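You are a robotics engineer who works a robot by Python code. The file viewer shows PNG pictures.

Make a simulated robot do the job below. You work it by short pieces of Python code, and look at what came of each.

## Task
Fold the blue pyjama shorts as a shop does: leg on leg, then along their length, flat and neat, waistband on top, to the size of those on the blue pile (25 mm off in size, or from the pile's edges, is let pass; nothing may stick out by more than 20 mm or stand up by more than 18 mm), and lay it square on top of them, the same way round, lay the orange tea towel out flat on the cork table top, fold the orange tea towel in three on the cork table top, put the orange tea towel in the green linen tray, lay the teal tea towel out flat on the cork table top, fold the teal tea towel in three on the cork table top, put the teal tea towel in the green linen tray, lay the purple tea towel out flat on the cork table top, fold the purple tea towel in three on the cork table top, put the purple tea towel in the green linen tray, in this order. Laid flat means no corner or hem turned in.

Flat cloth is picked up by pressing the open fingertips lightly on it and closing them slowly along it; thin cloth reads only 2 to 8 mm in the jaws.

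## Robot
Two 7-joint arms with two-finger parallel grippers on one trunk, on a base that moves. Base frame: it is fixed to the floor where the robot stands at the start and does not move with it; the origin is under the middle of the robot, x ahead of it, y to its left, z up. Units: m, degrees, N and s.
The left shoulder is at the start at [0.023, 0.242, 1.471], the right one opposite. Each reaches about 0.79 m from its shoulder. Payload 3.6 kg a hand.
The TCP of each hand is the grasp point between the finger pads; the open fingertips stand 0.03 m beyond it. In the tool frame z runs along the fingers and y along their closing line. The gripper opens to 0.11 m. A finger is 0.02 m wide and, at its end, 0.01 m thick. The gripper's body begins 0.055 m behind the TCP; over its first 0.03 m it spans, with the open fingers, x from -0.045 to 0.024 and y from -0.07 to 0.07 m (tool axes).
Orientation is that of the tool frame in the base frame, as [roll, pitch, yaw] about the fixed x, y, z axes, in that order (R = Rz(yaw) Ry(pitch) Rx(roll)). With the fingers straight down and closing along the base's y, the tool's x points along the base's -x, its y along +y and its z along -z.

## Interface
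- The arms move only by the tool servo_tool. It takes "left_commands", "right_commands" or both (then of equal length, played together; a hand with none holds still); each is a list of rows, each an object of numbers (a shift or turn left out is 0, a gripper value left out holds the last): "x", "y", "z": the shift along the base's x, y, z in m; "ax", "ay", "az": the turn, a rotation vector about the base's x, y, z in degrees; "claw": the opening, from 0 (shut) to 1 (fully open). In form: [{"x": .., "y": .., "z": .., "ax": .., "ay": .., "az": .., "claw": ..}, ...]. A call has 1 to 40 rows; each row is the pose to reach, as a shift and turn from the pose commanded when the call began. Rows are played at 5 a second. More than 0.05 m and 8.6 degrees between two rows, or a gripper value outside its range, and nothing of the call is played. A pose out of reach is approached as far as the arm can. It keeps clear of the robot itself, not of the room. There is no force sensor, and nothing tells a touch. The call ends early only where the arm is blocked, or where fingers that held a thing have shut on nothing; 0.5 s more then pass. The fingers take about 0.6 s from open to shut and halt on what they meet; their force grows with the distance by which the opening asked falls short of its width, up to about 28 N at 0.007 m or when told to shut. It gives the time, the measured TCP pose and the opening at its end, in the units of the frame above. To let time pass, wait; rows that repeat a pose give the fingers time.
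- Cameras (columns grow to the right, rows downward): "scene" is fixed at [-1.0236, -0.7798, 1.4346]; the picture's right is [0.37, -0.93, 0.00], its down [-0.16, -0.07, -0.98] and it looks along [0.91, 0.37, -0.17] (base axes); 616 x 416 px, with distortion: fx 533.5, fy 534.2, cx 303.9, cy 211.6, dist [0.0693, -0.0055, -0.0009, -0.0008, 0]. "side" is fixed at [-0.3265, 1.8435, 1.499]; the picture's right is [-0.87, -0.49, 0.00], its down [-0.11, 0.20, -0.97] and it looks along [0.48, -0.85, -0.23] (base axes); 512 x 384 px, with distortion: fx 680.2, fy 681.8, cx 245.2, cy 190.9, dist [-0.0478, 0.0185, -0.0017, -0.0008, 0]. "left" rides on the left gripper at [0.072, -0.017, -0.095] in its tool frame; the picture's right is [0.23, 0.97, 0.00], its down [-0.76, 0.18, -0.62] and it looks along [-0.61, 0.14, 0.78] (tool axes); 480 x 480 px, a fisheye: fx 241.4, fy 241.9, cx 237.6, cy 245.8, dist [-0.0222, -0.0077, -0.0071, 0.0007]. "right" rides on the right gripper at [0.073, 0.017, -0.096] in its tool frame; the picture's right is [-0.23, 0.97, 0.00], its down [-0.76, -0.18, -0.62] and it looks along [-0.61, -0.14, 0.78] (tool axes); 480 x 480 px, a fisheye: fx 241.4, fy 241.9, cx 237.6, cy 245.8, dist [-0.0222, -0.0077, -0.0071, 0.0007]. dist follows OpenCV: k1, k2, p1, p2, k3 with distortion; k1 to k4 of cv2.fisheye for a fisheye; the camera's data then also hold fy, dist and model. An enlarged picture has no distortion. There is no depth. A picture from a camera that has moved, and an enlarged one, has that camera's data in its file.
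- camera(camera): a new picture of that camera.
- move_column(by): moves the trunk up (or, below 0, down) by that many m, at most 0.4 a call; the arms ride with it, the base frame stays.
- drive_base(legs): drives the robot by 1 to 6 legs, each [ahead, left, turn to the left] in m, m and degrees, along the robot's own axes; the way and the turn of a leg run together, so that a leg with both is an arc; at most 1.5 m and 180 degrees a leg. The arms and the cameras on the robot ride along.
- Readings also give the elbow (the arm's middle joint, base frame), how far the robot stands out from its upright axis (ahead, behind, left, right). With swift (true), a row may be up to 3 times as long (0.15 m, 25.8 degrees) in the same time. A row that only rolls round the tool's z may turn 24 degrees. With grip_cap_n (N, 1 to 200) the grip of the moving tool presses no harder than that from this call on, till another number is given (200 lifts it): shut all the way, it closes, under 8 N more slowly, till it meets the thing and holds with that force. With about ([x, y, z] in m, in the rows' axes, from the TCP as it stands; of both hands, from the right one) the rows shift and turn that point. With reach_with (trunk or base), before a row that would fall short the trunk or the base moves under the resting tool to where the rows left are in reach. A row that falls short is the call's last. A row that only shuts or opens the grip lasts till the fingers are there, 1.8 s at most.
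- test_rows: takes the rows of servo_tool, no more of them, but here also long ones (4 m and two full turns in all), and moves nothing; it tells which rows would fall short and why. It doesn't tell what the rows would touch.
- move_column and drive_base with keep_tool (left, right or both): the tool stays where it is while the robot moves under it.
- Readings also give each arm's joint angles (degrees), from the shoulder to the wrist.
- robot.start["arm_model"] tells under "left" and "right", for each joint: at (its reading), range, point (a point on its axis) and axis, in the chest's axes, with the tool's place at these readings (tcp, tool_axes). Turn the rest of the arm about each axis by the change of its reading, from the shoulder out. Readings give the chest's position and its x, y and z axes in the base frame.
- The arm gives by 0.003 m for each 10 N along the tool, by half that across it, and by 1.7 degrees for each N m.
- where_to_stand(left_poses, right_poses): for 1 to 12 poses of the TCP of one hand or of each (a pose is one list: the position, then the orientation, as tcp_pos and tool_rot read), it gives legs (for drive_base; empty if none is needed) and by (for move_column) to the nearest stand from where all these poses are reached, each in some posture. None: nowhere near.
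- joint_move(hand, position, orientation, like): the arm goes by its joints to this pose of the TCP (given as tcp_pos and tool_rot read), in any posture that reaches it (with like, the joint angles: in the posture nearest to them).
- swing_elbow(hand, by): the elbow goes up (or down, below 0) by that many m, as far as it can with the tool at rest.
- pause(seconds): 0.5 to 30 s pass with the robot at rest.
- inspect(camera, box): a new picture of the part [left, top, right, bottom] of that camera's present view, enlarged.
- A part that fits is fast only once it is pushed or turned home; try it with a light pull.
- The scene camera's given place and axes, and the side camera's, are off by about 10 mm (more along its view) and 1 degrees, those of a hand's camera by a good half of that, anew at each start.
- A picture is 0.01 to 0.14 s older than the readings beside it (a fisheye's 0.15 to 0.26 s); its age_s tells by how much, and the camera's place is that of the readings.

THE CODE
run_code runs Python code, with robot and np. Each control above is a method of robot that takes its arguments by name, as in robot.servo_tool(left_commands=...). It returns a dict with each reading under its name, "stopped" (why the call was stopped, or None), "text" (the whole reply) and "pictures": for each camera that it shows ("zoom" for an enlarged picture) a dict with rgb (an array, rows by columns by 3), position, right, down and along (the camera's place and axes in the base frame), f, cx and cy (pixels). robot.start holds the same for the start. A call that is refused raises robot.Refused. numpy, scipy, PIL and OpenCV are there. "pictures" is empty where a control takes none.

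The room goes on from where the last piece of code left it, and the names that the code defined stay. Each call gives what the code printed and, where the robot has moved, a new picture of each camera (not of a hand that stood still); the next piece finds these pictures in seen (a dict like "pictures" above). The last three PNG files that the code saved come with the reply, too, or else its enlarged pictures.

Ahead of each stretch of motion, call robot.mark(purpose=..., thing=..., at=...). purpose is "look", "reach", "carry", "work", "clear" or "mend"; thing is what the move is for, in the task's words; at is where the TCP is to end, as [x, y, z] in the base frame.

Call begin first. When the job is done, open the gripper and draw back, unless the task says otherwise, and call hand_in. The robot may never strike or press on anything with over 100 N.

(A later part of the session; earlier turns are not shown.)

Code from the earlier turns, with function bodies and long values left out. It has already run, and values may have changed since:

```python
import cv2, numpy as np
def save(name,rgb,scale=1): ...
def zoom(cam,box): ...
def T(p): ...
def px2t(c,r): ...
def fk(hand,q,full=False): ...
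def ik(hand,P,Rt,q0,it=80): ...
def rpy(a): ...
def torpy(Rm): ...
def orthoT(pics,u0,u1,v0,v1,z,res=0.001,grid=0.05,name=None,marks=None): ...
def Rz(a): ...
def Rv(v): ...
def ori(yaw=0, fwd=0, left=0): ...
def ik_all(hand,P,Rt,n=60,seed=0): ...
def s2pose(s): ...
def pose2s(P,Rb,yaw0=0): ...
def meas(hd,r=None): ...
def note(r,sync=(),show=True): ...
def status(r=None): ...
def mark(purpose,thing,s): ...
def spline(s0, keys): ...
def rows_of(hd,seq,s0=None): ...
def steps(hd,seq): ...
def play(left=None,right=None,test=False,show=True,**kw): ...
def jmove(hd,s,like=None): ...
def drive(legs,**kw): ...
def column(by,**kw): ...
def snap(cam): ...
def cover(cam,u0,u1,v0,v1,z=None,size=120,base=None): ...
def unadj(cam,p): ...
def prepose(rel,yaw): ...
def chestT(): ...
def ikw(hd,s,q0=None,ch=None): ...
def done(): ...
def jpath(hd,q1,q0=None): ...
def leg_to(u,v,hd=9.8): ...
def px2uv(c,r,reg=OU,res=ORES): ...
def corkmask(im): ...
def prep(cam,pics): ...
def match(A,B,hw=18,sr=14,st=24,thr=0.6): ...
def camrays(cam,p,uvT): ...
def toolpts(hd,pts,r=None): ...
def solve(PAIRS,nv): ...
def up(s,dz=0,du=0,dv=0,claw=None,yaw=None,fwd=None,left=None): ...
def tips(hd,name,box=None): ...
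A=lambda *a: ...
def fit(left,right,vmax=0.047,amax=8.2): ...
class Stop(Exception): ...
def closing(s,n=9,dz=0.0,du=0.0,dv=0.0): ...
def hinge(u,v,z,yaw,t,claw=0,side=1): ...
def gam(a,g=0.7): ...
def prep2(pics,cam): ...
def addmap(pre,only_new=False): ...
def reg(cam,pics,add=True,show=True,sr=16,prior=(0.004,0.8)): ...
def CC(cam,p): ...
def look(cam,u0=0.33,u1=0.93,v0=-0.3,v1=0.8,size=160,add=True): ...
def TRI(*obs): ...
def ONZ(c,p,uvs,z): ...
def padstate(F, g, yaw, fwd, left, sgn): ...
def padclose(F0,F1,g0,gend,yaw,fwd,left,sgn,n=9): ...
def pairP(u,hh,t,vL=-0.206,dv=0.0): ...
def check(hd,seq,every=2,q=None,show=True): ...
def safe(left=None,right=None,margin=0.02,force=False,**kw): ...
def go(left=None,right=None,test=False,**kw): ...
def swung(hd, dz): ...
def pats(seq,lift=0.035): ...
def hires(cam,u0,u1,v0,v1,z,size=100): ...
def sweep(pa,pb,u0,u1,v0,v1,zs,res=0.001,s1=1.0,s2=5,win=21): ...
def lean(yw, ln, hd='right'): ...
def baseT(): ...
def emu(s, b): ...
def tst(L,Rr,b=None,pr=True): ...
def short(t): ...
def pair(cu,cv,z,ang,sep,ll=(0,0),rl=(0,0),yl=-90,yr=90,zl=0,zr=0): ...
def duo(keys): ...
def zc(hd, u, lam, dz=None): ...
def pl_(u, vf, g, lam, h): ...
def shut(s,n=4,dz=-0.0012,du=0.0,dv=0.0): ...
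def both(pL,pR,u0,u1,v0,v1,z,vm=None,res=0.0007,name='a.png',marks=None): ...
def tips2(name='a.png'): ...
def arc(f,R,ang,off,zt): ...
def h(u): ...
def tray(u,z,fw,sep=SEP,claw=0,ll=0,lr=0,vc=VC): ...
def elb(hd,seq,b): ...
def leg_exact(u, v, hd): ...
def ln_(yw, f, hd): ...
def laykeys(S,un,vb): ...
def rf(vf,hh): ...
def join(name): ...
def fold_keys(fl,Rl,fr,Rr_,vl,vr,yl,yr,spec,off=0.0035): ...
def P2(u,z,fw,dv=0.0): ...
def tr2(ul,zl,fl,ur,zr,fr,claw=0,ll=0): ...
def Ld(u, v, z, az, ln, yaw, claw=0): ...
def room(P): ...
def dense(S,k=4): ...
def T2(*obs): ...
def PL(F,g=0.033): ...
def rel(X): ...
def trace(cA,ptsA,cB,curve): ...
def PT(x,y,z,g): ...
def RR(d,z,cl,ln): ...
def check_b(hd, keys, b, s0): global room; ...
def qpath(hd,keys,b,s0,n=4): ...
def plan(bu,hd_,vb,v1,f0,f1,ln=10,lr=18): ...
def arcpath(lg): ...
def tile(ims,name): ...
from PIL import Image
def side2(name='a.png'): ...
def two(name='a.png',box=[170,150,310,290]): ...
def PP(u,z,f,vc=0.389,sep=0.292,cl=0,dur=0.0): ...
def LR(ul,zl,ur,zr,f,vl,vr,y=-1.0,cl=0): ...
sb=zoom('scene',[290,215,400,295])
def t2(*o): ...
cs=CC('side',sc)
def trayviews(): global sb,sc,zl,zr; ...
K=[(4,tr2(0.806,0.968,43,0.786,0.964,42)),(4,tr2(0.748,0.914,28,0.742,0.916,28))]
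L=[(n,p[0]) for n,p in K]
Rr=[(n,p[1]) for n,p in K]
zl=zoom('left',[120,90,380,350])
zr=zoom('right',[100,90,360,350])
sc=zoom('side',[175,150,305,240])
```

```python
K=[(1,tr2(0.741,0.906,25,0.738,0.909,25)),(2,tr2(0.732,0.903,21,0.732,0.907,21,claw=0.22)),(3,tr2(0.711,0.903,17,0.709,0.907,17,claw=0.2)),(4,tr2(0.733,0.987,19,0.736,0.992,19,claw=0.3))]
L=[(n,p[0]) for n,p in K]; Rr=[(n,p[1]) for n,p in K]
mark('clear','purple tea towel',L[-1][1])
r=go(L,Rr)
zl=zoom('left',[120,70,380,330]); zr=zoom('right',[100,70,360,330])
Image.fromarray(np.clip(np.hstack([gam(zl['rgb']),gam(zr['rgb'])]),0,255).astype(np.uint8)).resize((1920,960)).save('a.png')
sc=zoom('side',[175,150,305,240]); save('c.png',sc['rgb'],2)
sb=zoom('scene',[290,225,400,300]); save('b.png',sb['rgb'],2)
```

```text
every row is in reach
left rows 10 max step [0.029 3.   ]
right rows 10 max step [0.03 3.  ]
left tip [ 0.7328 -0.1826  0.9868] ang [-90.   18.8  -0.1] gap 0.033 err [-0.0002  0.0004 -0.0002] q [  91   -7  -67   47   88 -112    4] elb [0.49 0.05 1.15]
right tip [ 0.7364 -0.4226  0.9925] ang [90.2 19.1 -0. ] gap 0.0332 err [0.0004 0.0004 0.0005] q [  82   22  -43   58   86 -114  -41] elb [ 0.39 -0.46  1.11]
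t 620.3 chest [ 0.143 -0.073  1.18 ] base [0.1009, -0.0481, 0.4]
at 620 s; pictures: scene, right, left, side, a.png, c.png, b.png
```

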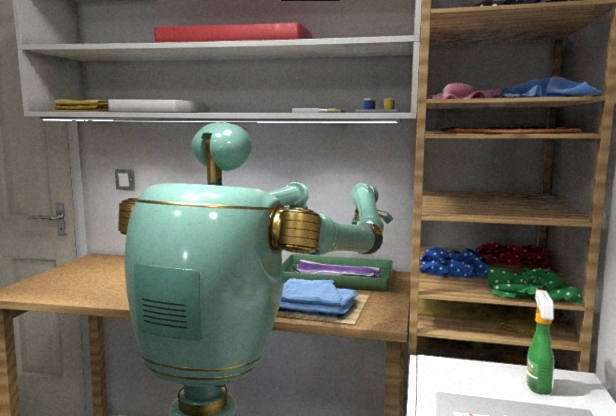

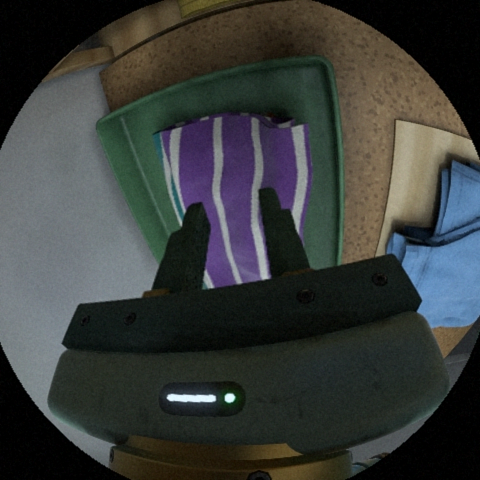

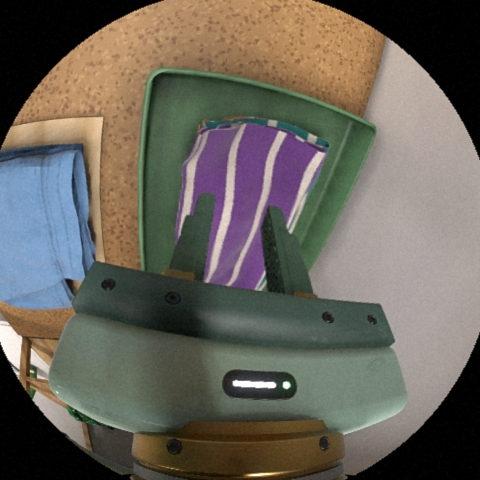

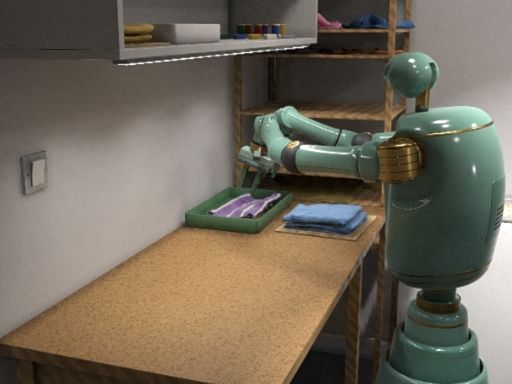

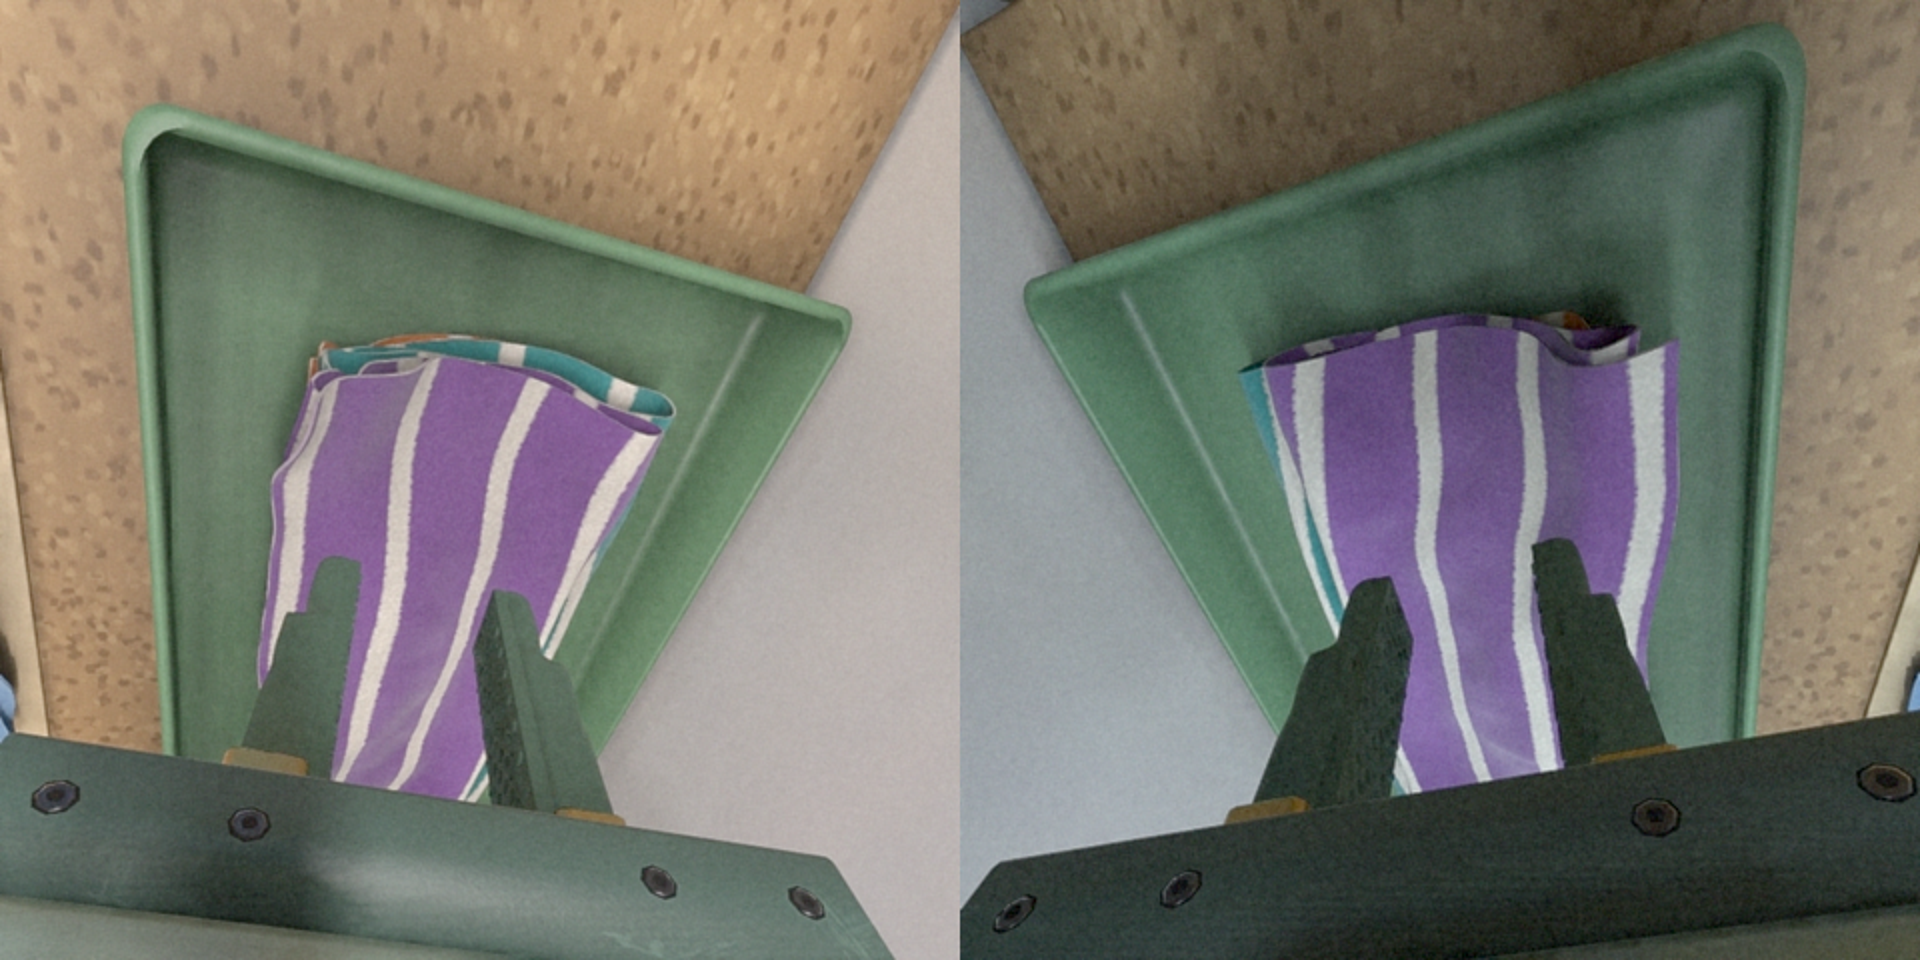

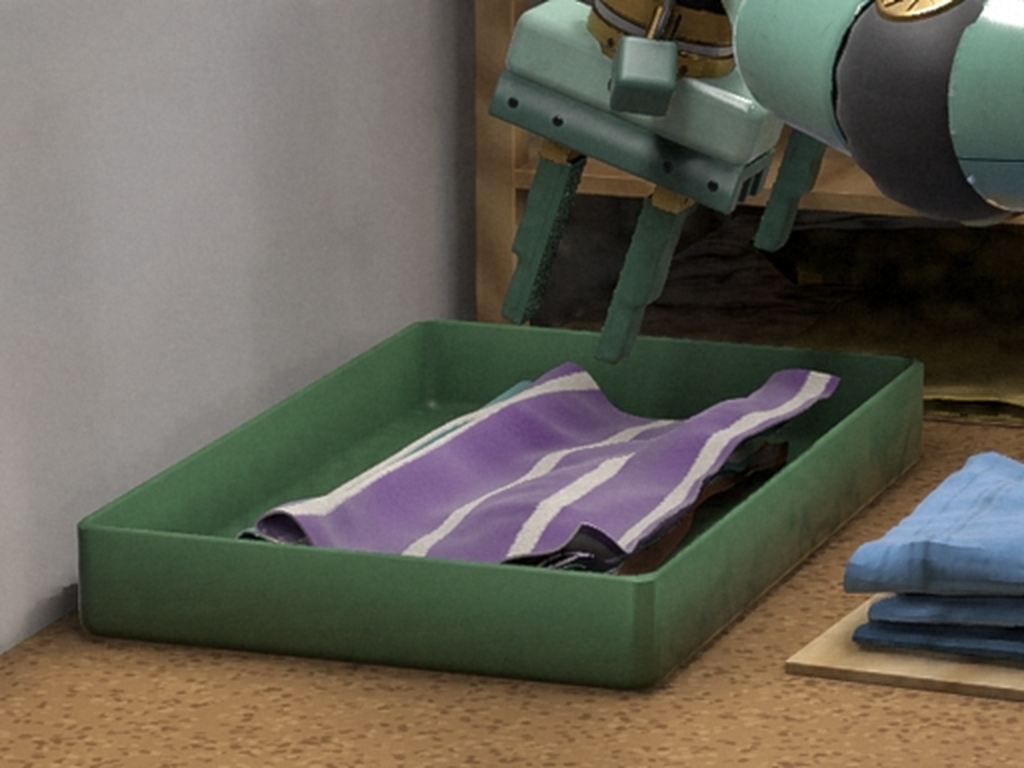

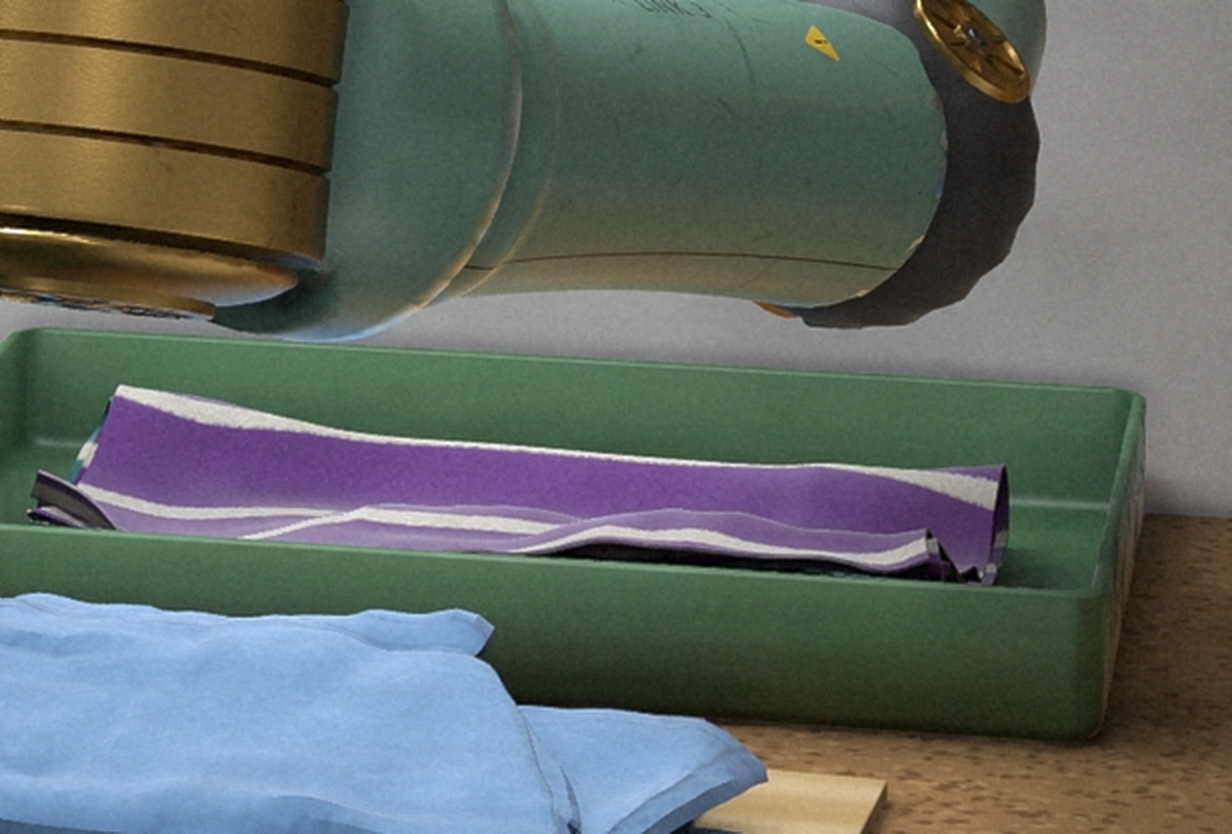

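```python
cs=CC('side',sc)
print('far-left',T2((zl,(660,430)),(cs,(258,524))))
print('near-left',T2((zl,(316,378)),(cs,(582,524))))
print('near-right',T2((zr,(717,340)),(cs,(840,378))))
print('far-right',T2((zr,(305,365)),(cs,(568,363))))
print('tray near-left rim',T2((zl,(135,115)),(cs,(650,578))),'near-right rim',T2((zr,(835,35)),(cs,(920,362))))
a=zoom('left',[175,95,345,180]); b=zoom('right',[145,90,320,177])
Image.fromarray(np.clip(np.hstack([gam(a['rgb']),gam(b['rgb'])]),0,255).astype(np.uint8)).resize((1920,2*a['rgb'].shape[0])).save('a.png')
c=zoom('side',[200,185,285,230]); save('c.png',gam(c['rgb']),2)
```

```text
far-left (array([ 0.8592, -0.1534,  0.9015]), array([0.0002, 0.0002]))
near-left (array([ 0.7158, -0.1539,  0.9149]), array([0.0034, 0.0034]))
near-right (array([ 0.6949, -0.4564,  0.9093]), array([0.0025, 0.0025]))
far-right (array([ 0.8359, -0.471 ,  0.9039]), array([0.0035, 0.0035]))
tray near-left rim (array([ 0.6708, -0.1094,  0.9072]), array([0.0038, 0.0038])) near-right rim (array([ 0.6707, -0.5096,  0.9063]), array([0.0018, 0.0018]))
at 620 s; pictures: a.png, c.png
```

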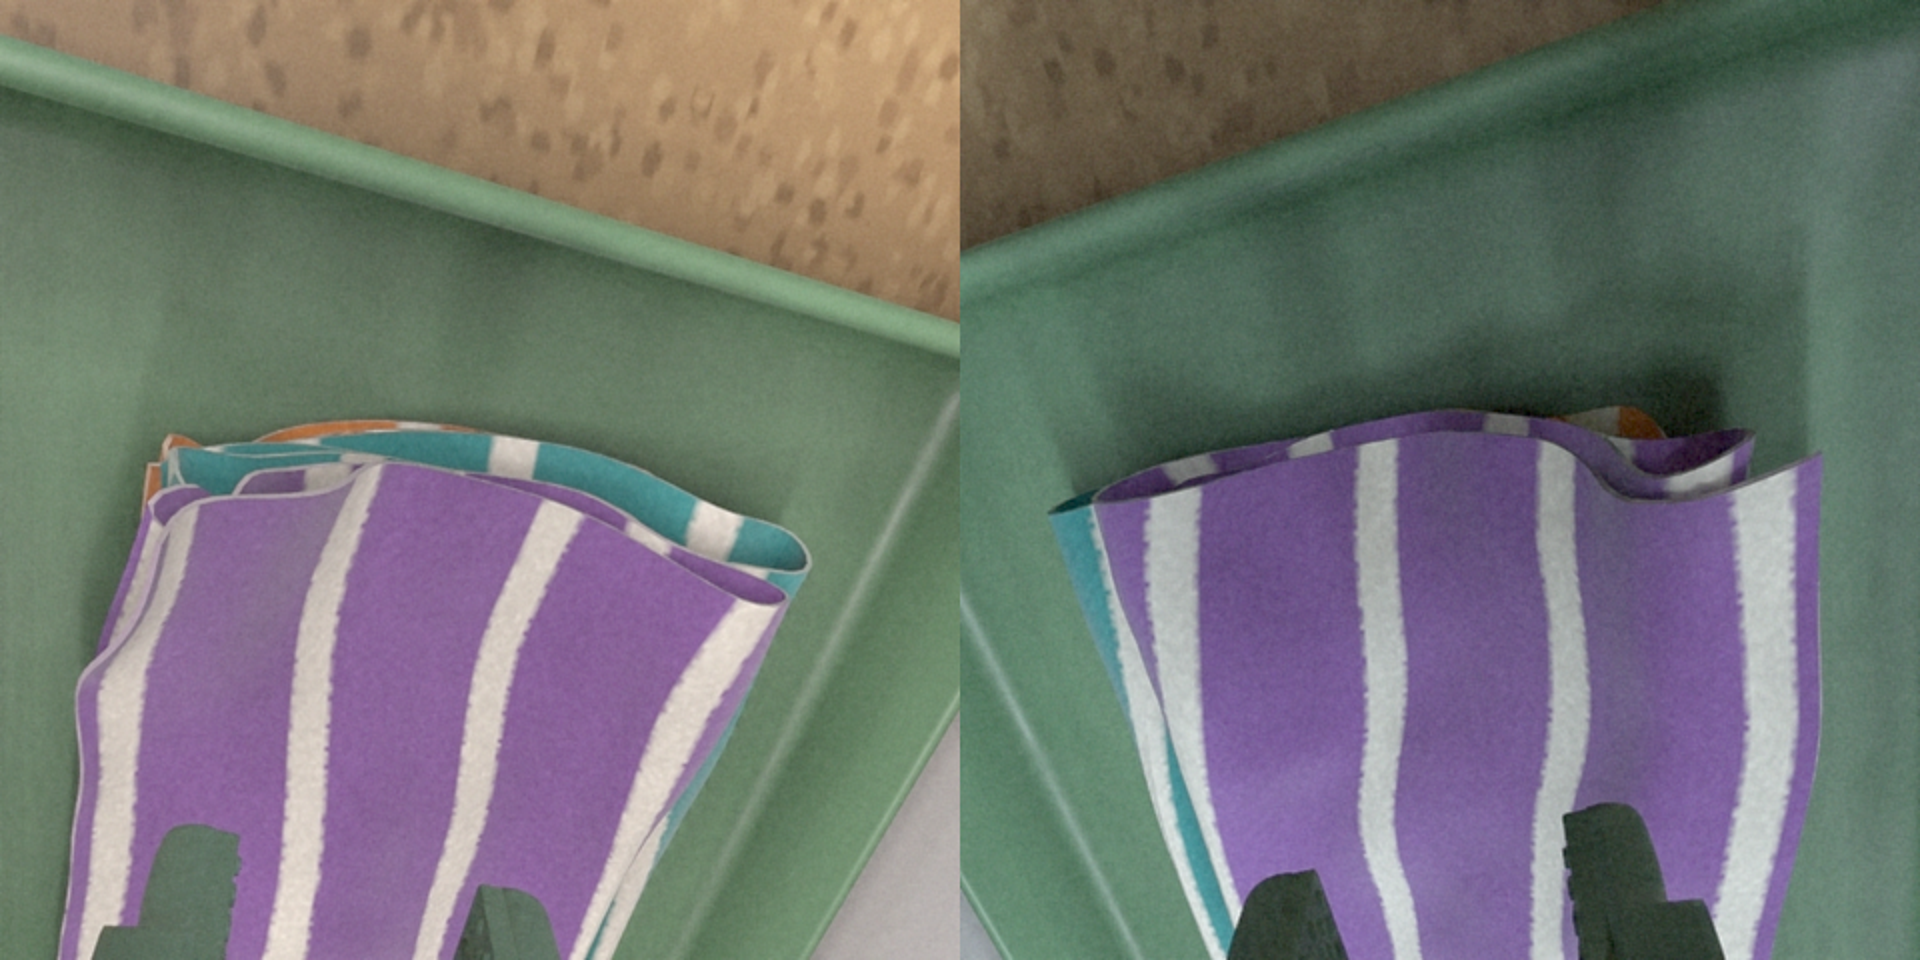

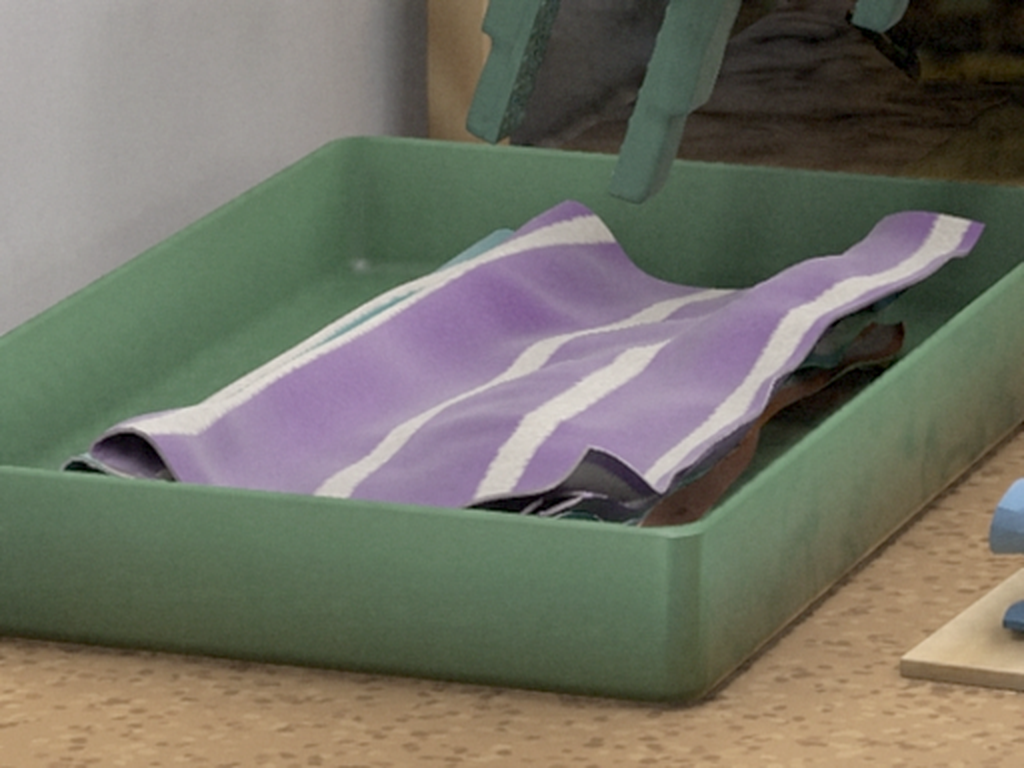

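```python
a,b_=tr2(0.722,1.065,17,0.730,1.068,19,claw=1.0)
mark('clear','purple tea towel',a)
r=go([(4,a)],[(4,b_)])
leg=leg_exact(-0.02,0.27,0); print(leg); arcpath(leg)
```

```text
every row is in reach
left rows 4 max step [0.025 0.625]
right rows 4 max step [0.024 0.   ]
left tip [ 0.7218 -0.1833  1.0651] ang [-90.   16.9   0.1] gap 0.1096 err [-0.0002 -0.0003  0.0001] q [  99   -9  -63   43   98 -124    8] elb [0.49 0.04 1.19]
right tip [ 0.7301 -0.4223  1.0683] ang [90.3 19.1  0.1] gap 0.1098 err [0.0001 0.0007 0.0003] q [  89   21  -42   57   95 -126  -35] elb [ 0.4  -0.46  1.15]
t 621.5 chest [ 0.143 -0.073  1.18 ] base [0.1009, -0.0481, 0.4]
[-0.13843607669202196, 0.3246963584720293, 9.4]
0.2 [0.073 0.004] [array([ 0.708, -0.094]), array([ 0.724, -0.334])]
0.4 [0.053 0.071] [array([ 0.691, -0.005]), array([ 0.714, -0.244])]
0.6 [0.031 0.138] [array([0.67 , 0.083]), array([ 0.702, -0.156])]
0.8 [0.007 0.205] [array([0.647, 0.17 ]), array([ 0.687, -0.067])]
1.0 [-0.02  0.27] [array([0.622, 0.256]), array([0.669, 0.021])]
at 621 s; pictures: scene, right, left, side
```

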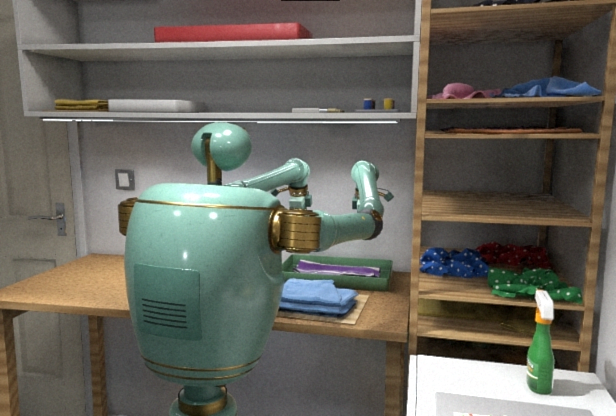

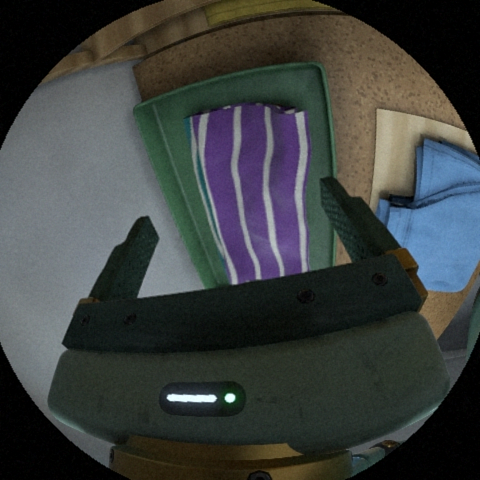

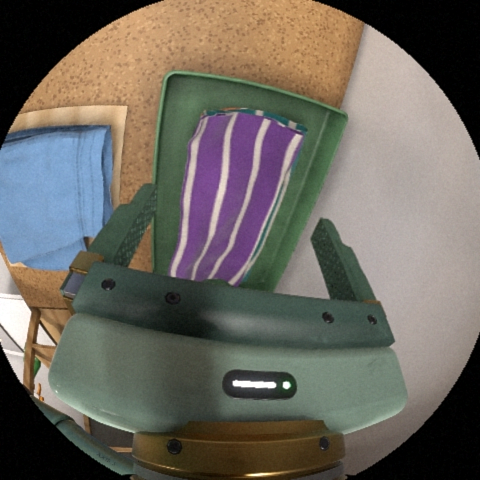

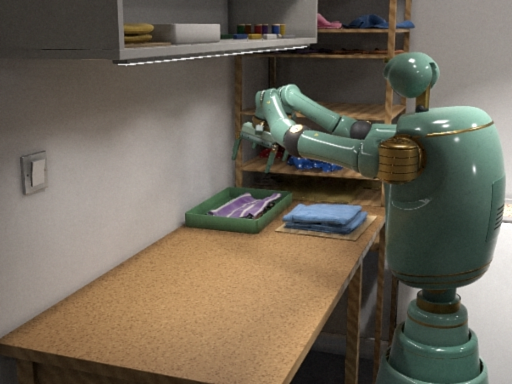

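```python
pl=hires('left',0.34,0.66,-0.30,-0.11,0.91); pr=hires('right',0.34,0.66,-0.50,-0.28,0.91)
orthoT(pl,0.32,0.68,-0.40,-0.10,0.91,res=0.0006,grid=0.05,name='t1.png'); orthoT(pr,0.32,0.68,-0.52,-0.22,0.91,res=0.0006,grid=0.05,name='t2.png'); side2()
mark('clear','purple tea towel',A(0.622,0.256,1.065,-90,17,0,1))
r=drive([leg]); print(baseT())
b=zoom('scene',[255,240,405,330]); save('b.png',b['rgb'],2)
c=zoom('side',[265,180,385,255]); save('c.png',c['rgb'],2)
```

```text
left tip [0.6227 0.2566 1.0646] ang [-80.7  16.8   2.7] gap 0.1096 err [0. 0. 0.] q [  99   -9  -63   44   98 -123    8] elb [0.36 0.44 1.19]
right tip [0.669  0.0211 1.0681] ang [99.5 18.9  3.1] gap 0.1098 err [0. 0. 0.] q [  89   21  -42   57   95 -126  -35] elb [ 0.35 -0.07  1.15]
t 624.4 chest [0.034 0.272 1.18 ] base [-0.0704, 0.2603, 9.4]
[-0.0251  0.2685 -0.4   ]
at 624 s; pictures: scene, right, left, side, a.png, b.png, c.png
```

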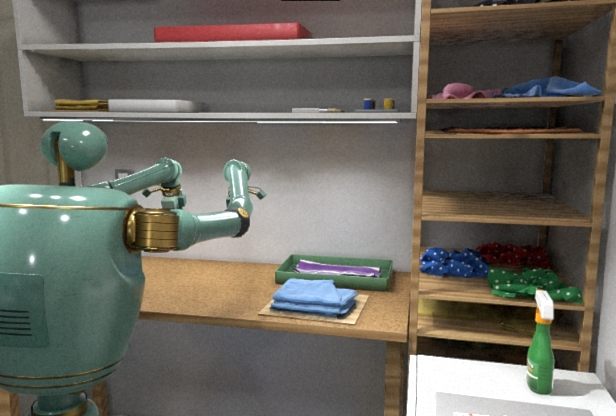

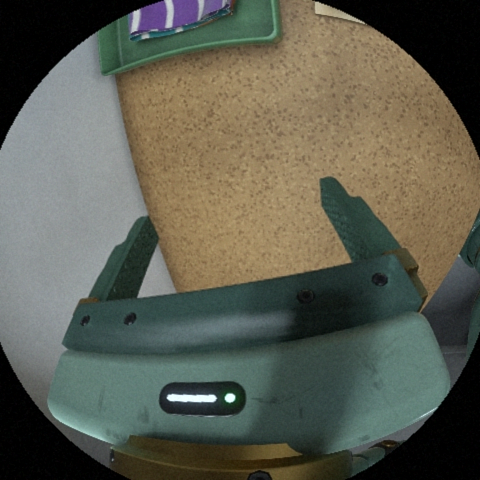

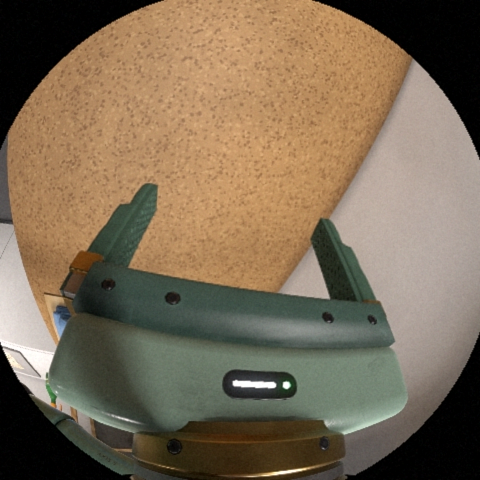

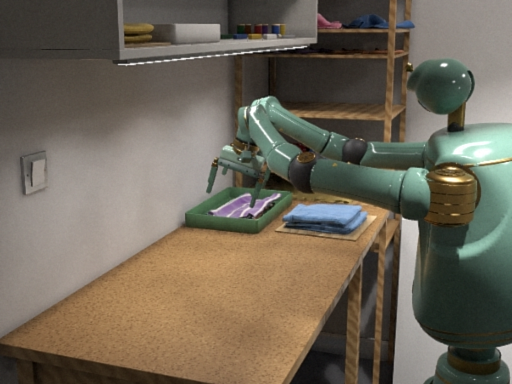

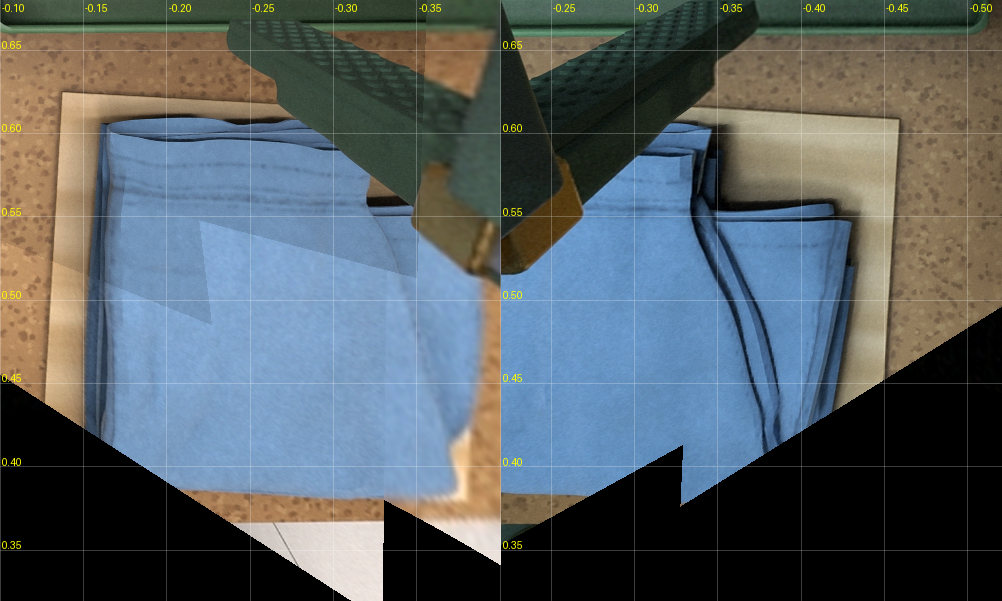

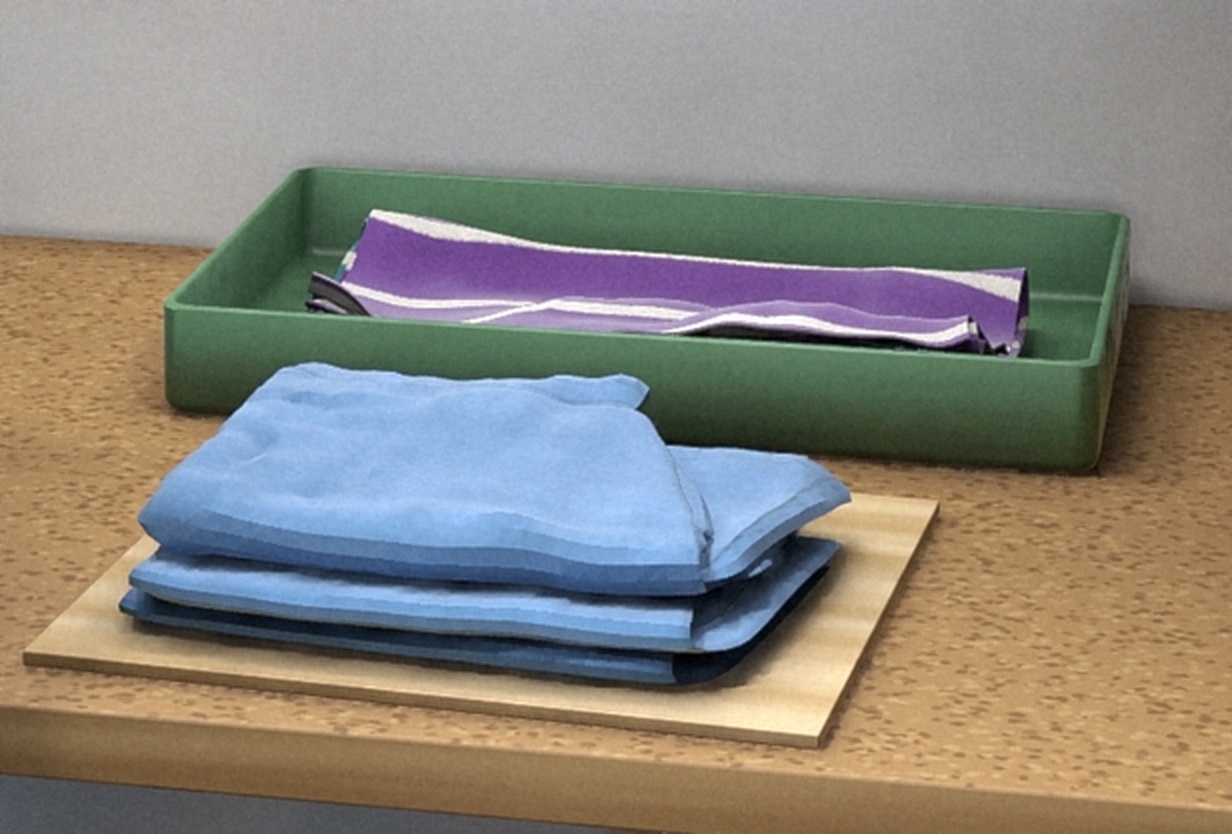

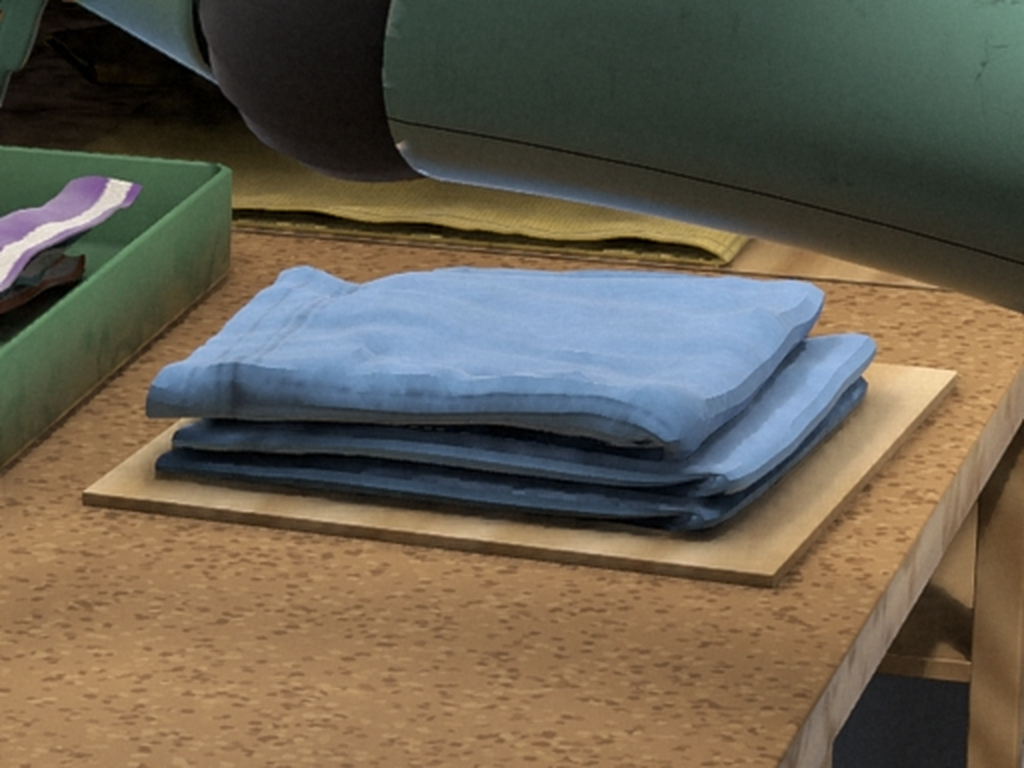

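```python
cs=CC('side',c)
for nm,pb,pc in (('shorts near-left',(141,522),(680,438)),('pile2 near-left',(130,578),(724,487)),('pile1 near-left',(120,606),(705,522)),
                 ('shorts near-right',(704,578),(823,297)),('pile2 near-right',(692,628),(876,348)),('pile1 near-right',(675,668),(868,385)),
                 ('shorts far-left',(283,370),(152,385)),('board near-left',(24,655),(776,574)),('board near-right',(820,738),(956,371))):
    print(nm,T2((b,pb),(cs,pc)))
b2=zoom('scene',[268,272,318,318]); save('a.png',gam(b2['rgb']),2)
b3=zoom('scene',[320,275,370,321]); save('b.png',gam(b3['rgb']),2)
c2=zoom('side',[330,198,380,245]); save('c.png',gam(c2['rgb']),2)
```

```text
shorts near-left (array([ 0.3914, -0.1659,  0.8934]), array([0.0111, 0.0111]))
pile2 near-left (array([ 0.3745, -0.1661,  0.8767]), array([0.0106, 0.0106]))
pile1 near-left (array([ 0.3798, -0.1607,  0.8638]), array([0.011, 0.011]))
shorts near-right (array([ 0.3785, -0.3822,  0.8934]), array([0.0121, 0.0121]))
pile2 near-right (array([ 0.3571, -0.3803,  0.8781]), array([0.0084, 0.0084]))
pile1 near-right (array([ 0.3583, -0.3744,  0.8631]), array([0.0095, 0.0095]))
shorts far-left (array([ 0.5973, -0.1708,  0.8921]), array([0.0122, 0.0122]))
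board near-left (array([ 0.3473, -0.1332,  0.8548]), array([0.0115, 0.0115]))
board near-right (array([ 0.3311, -0.4309,  0.8543]), array([0.0118, 0.0118]))
at 624 s; pictures: a.png, b.png, c.png
```

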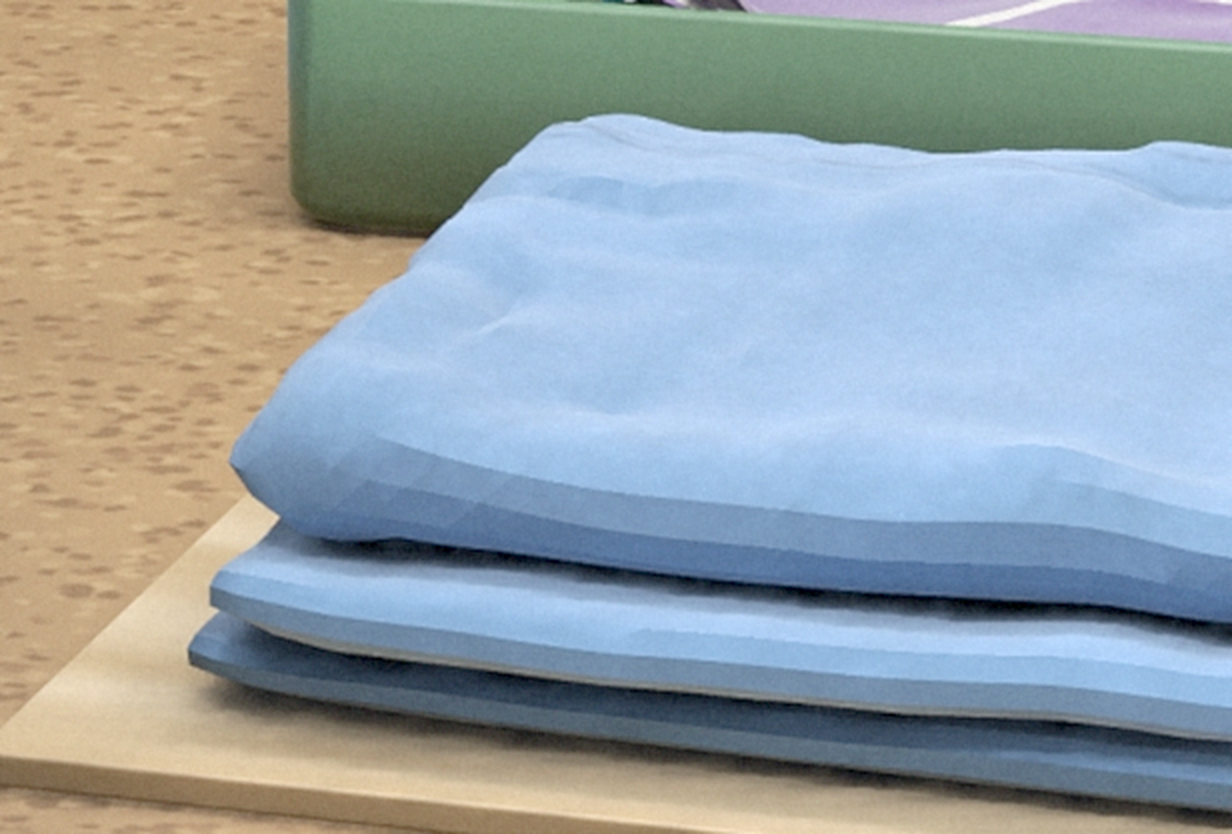

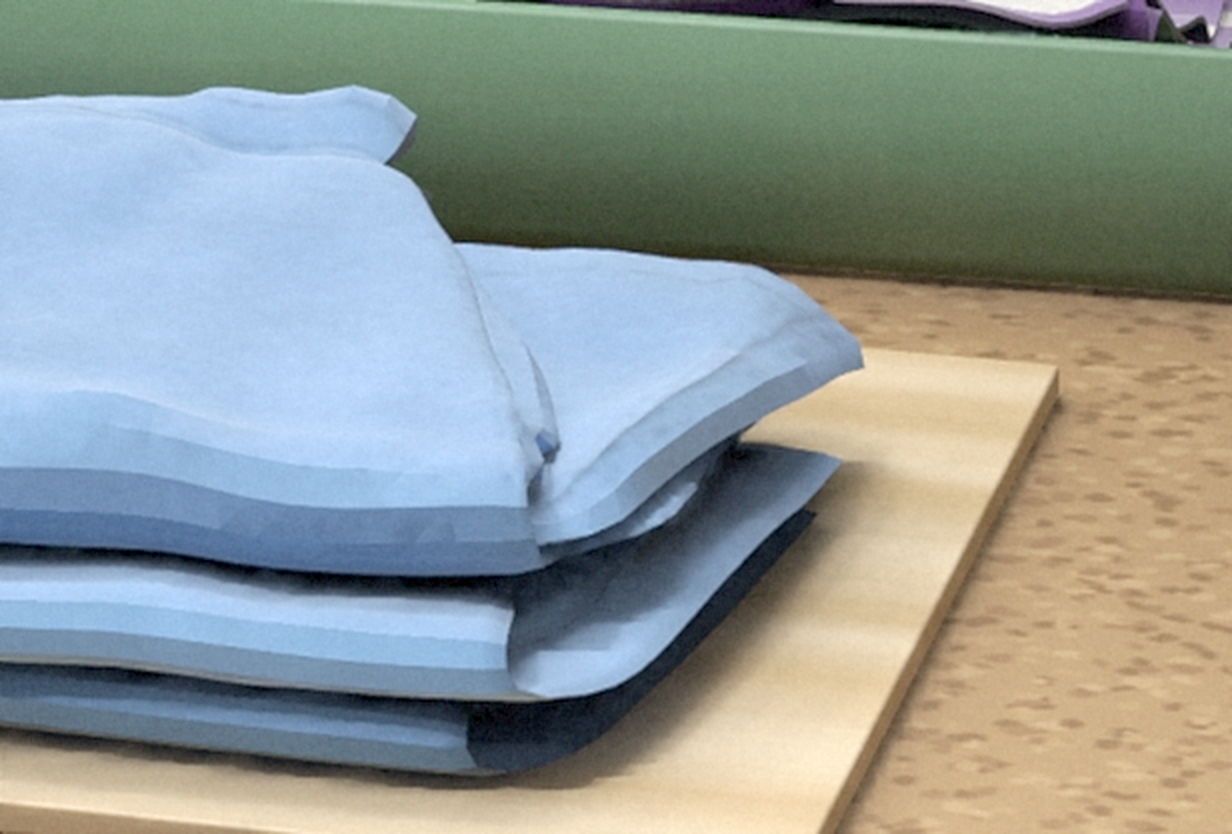

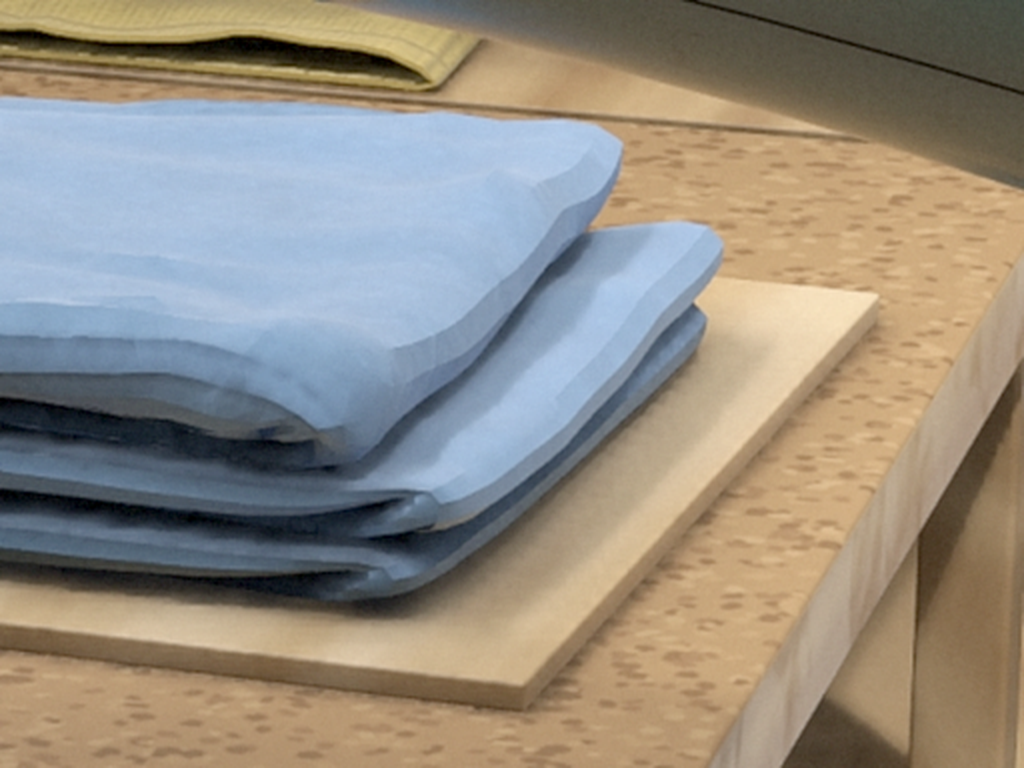

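Request:
hand_in()

```text
Handed in.
```

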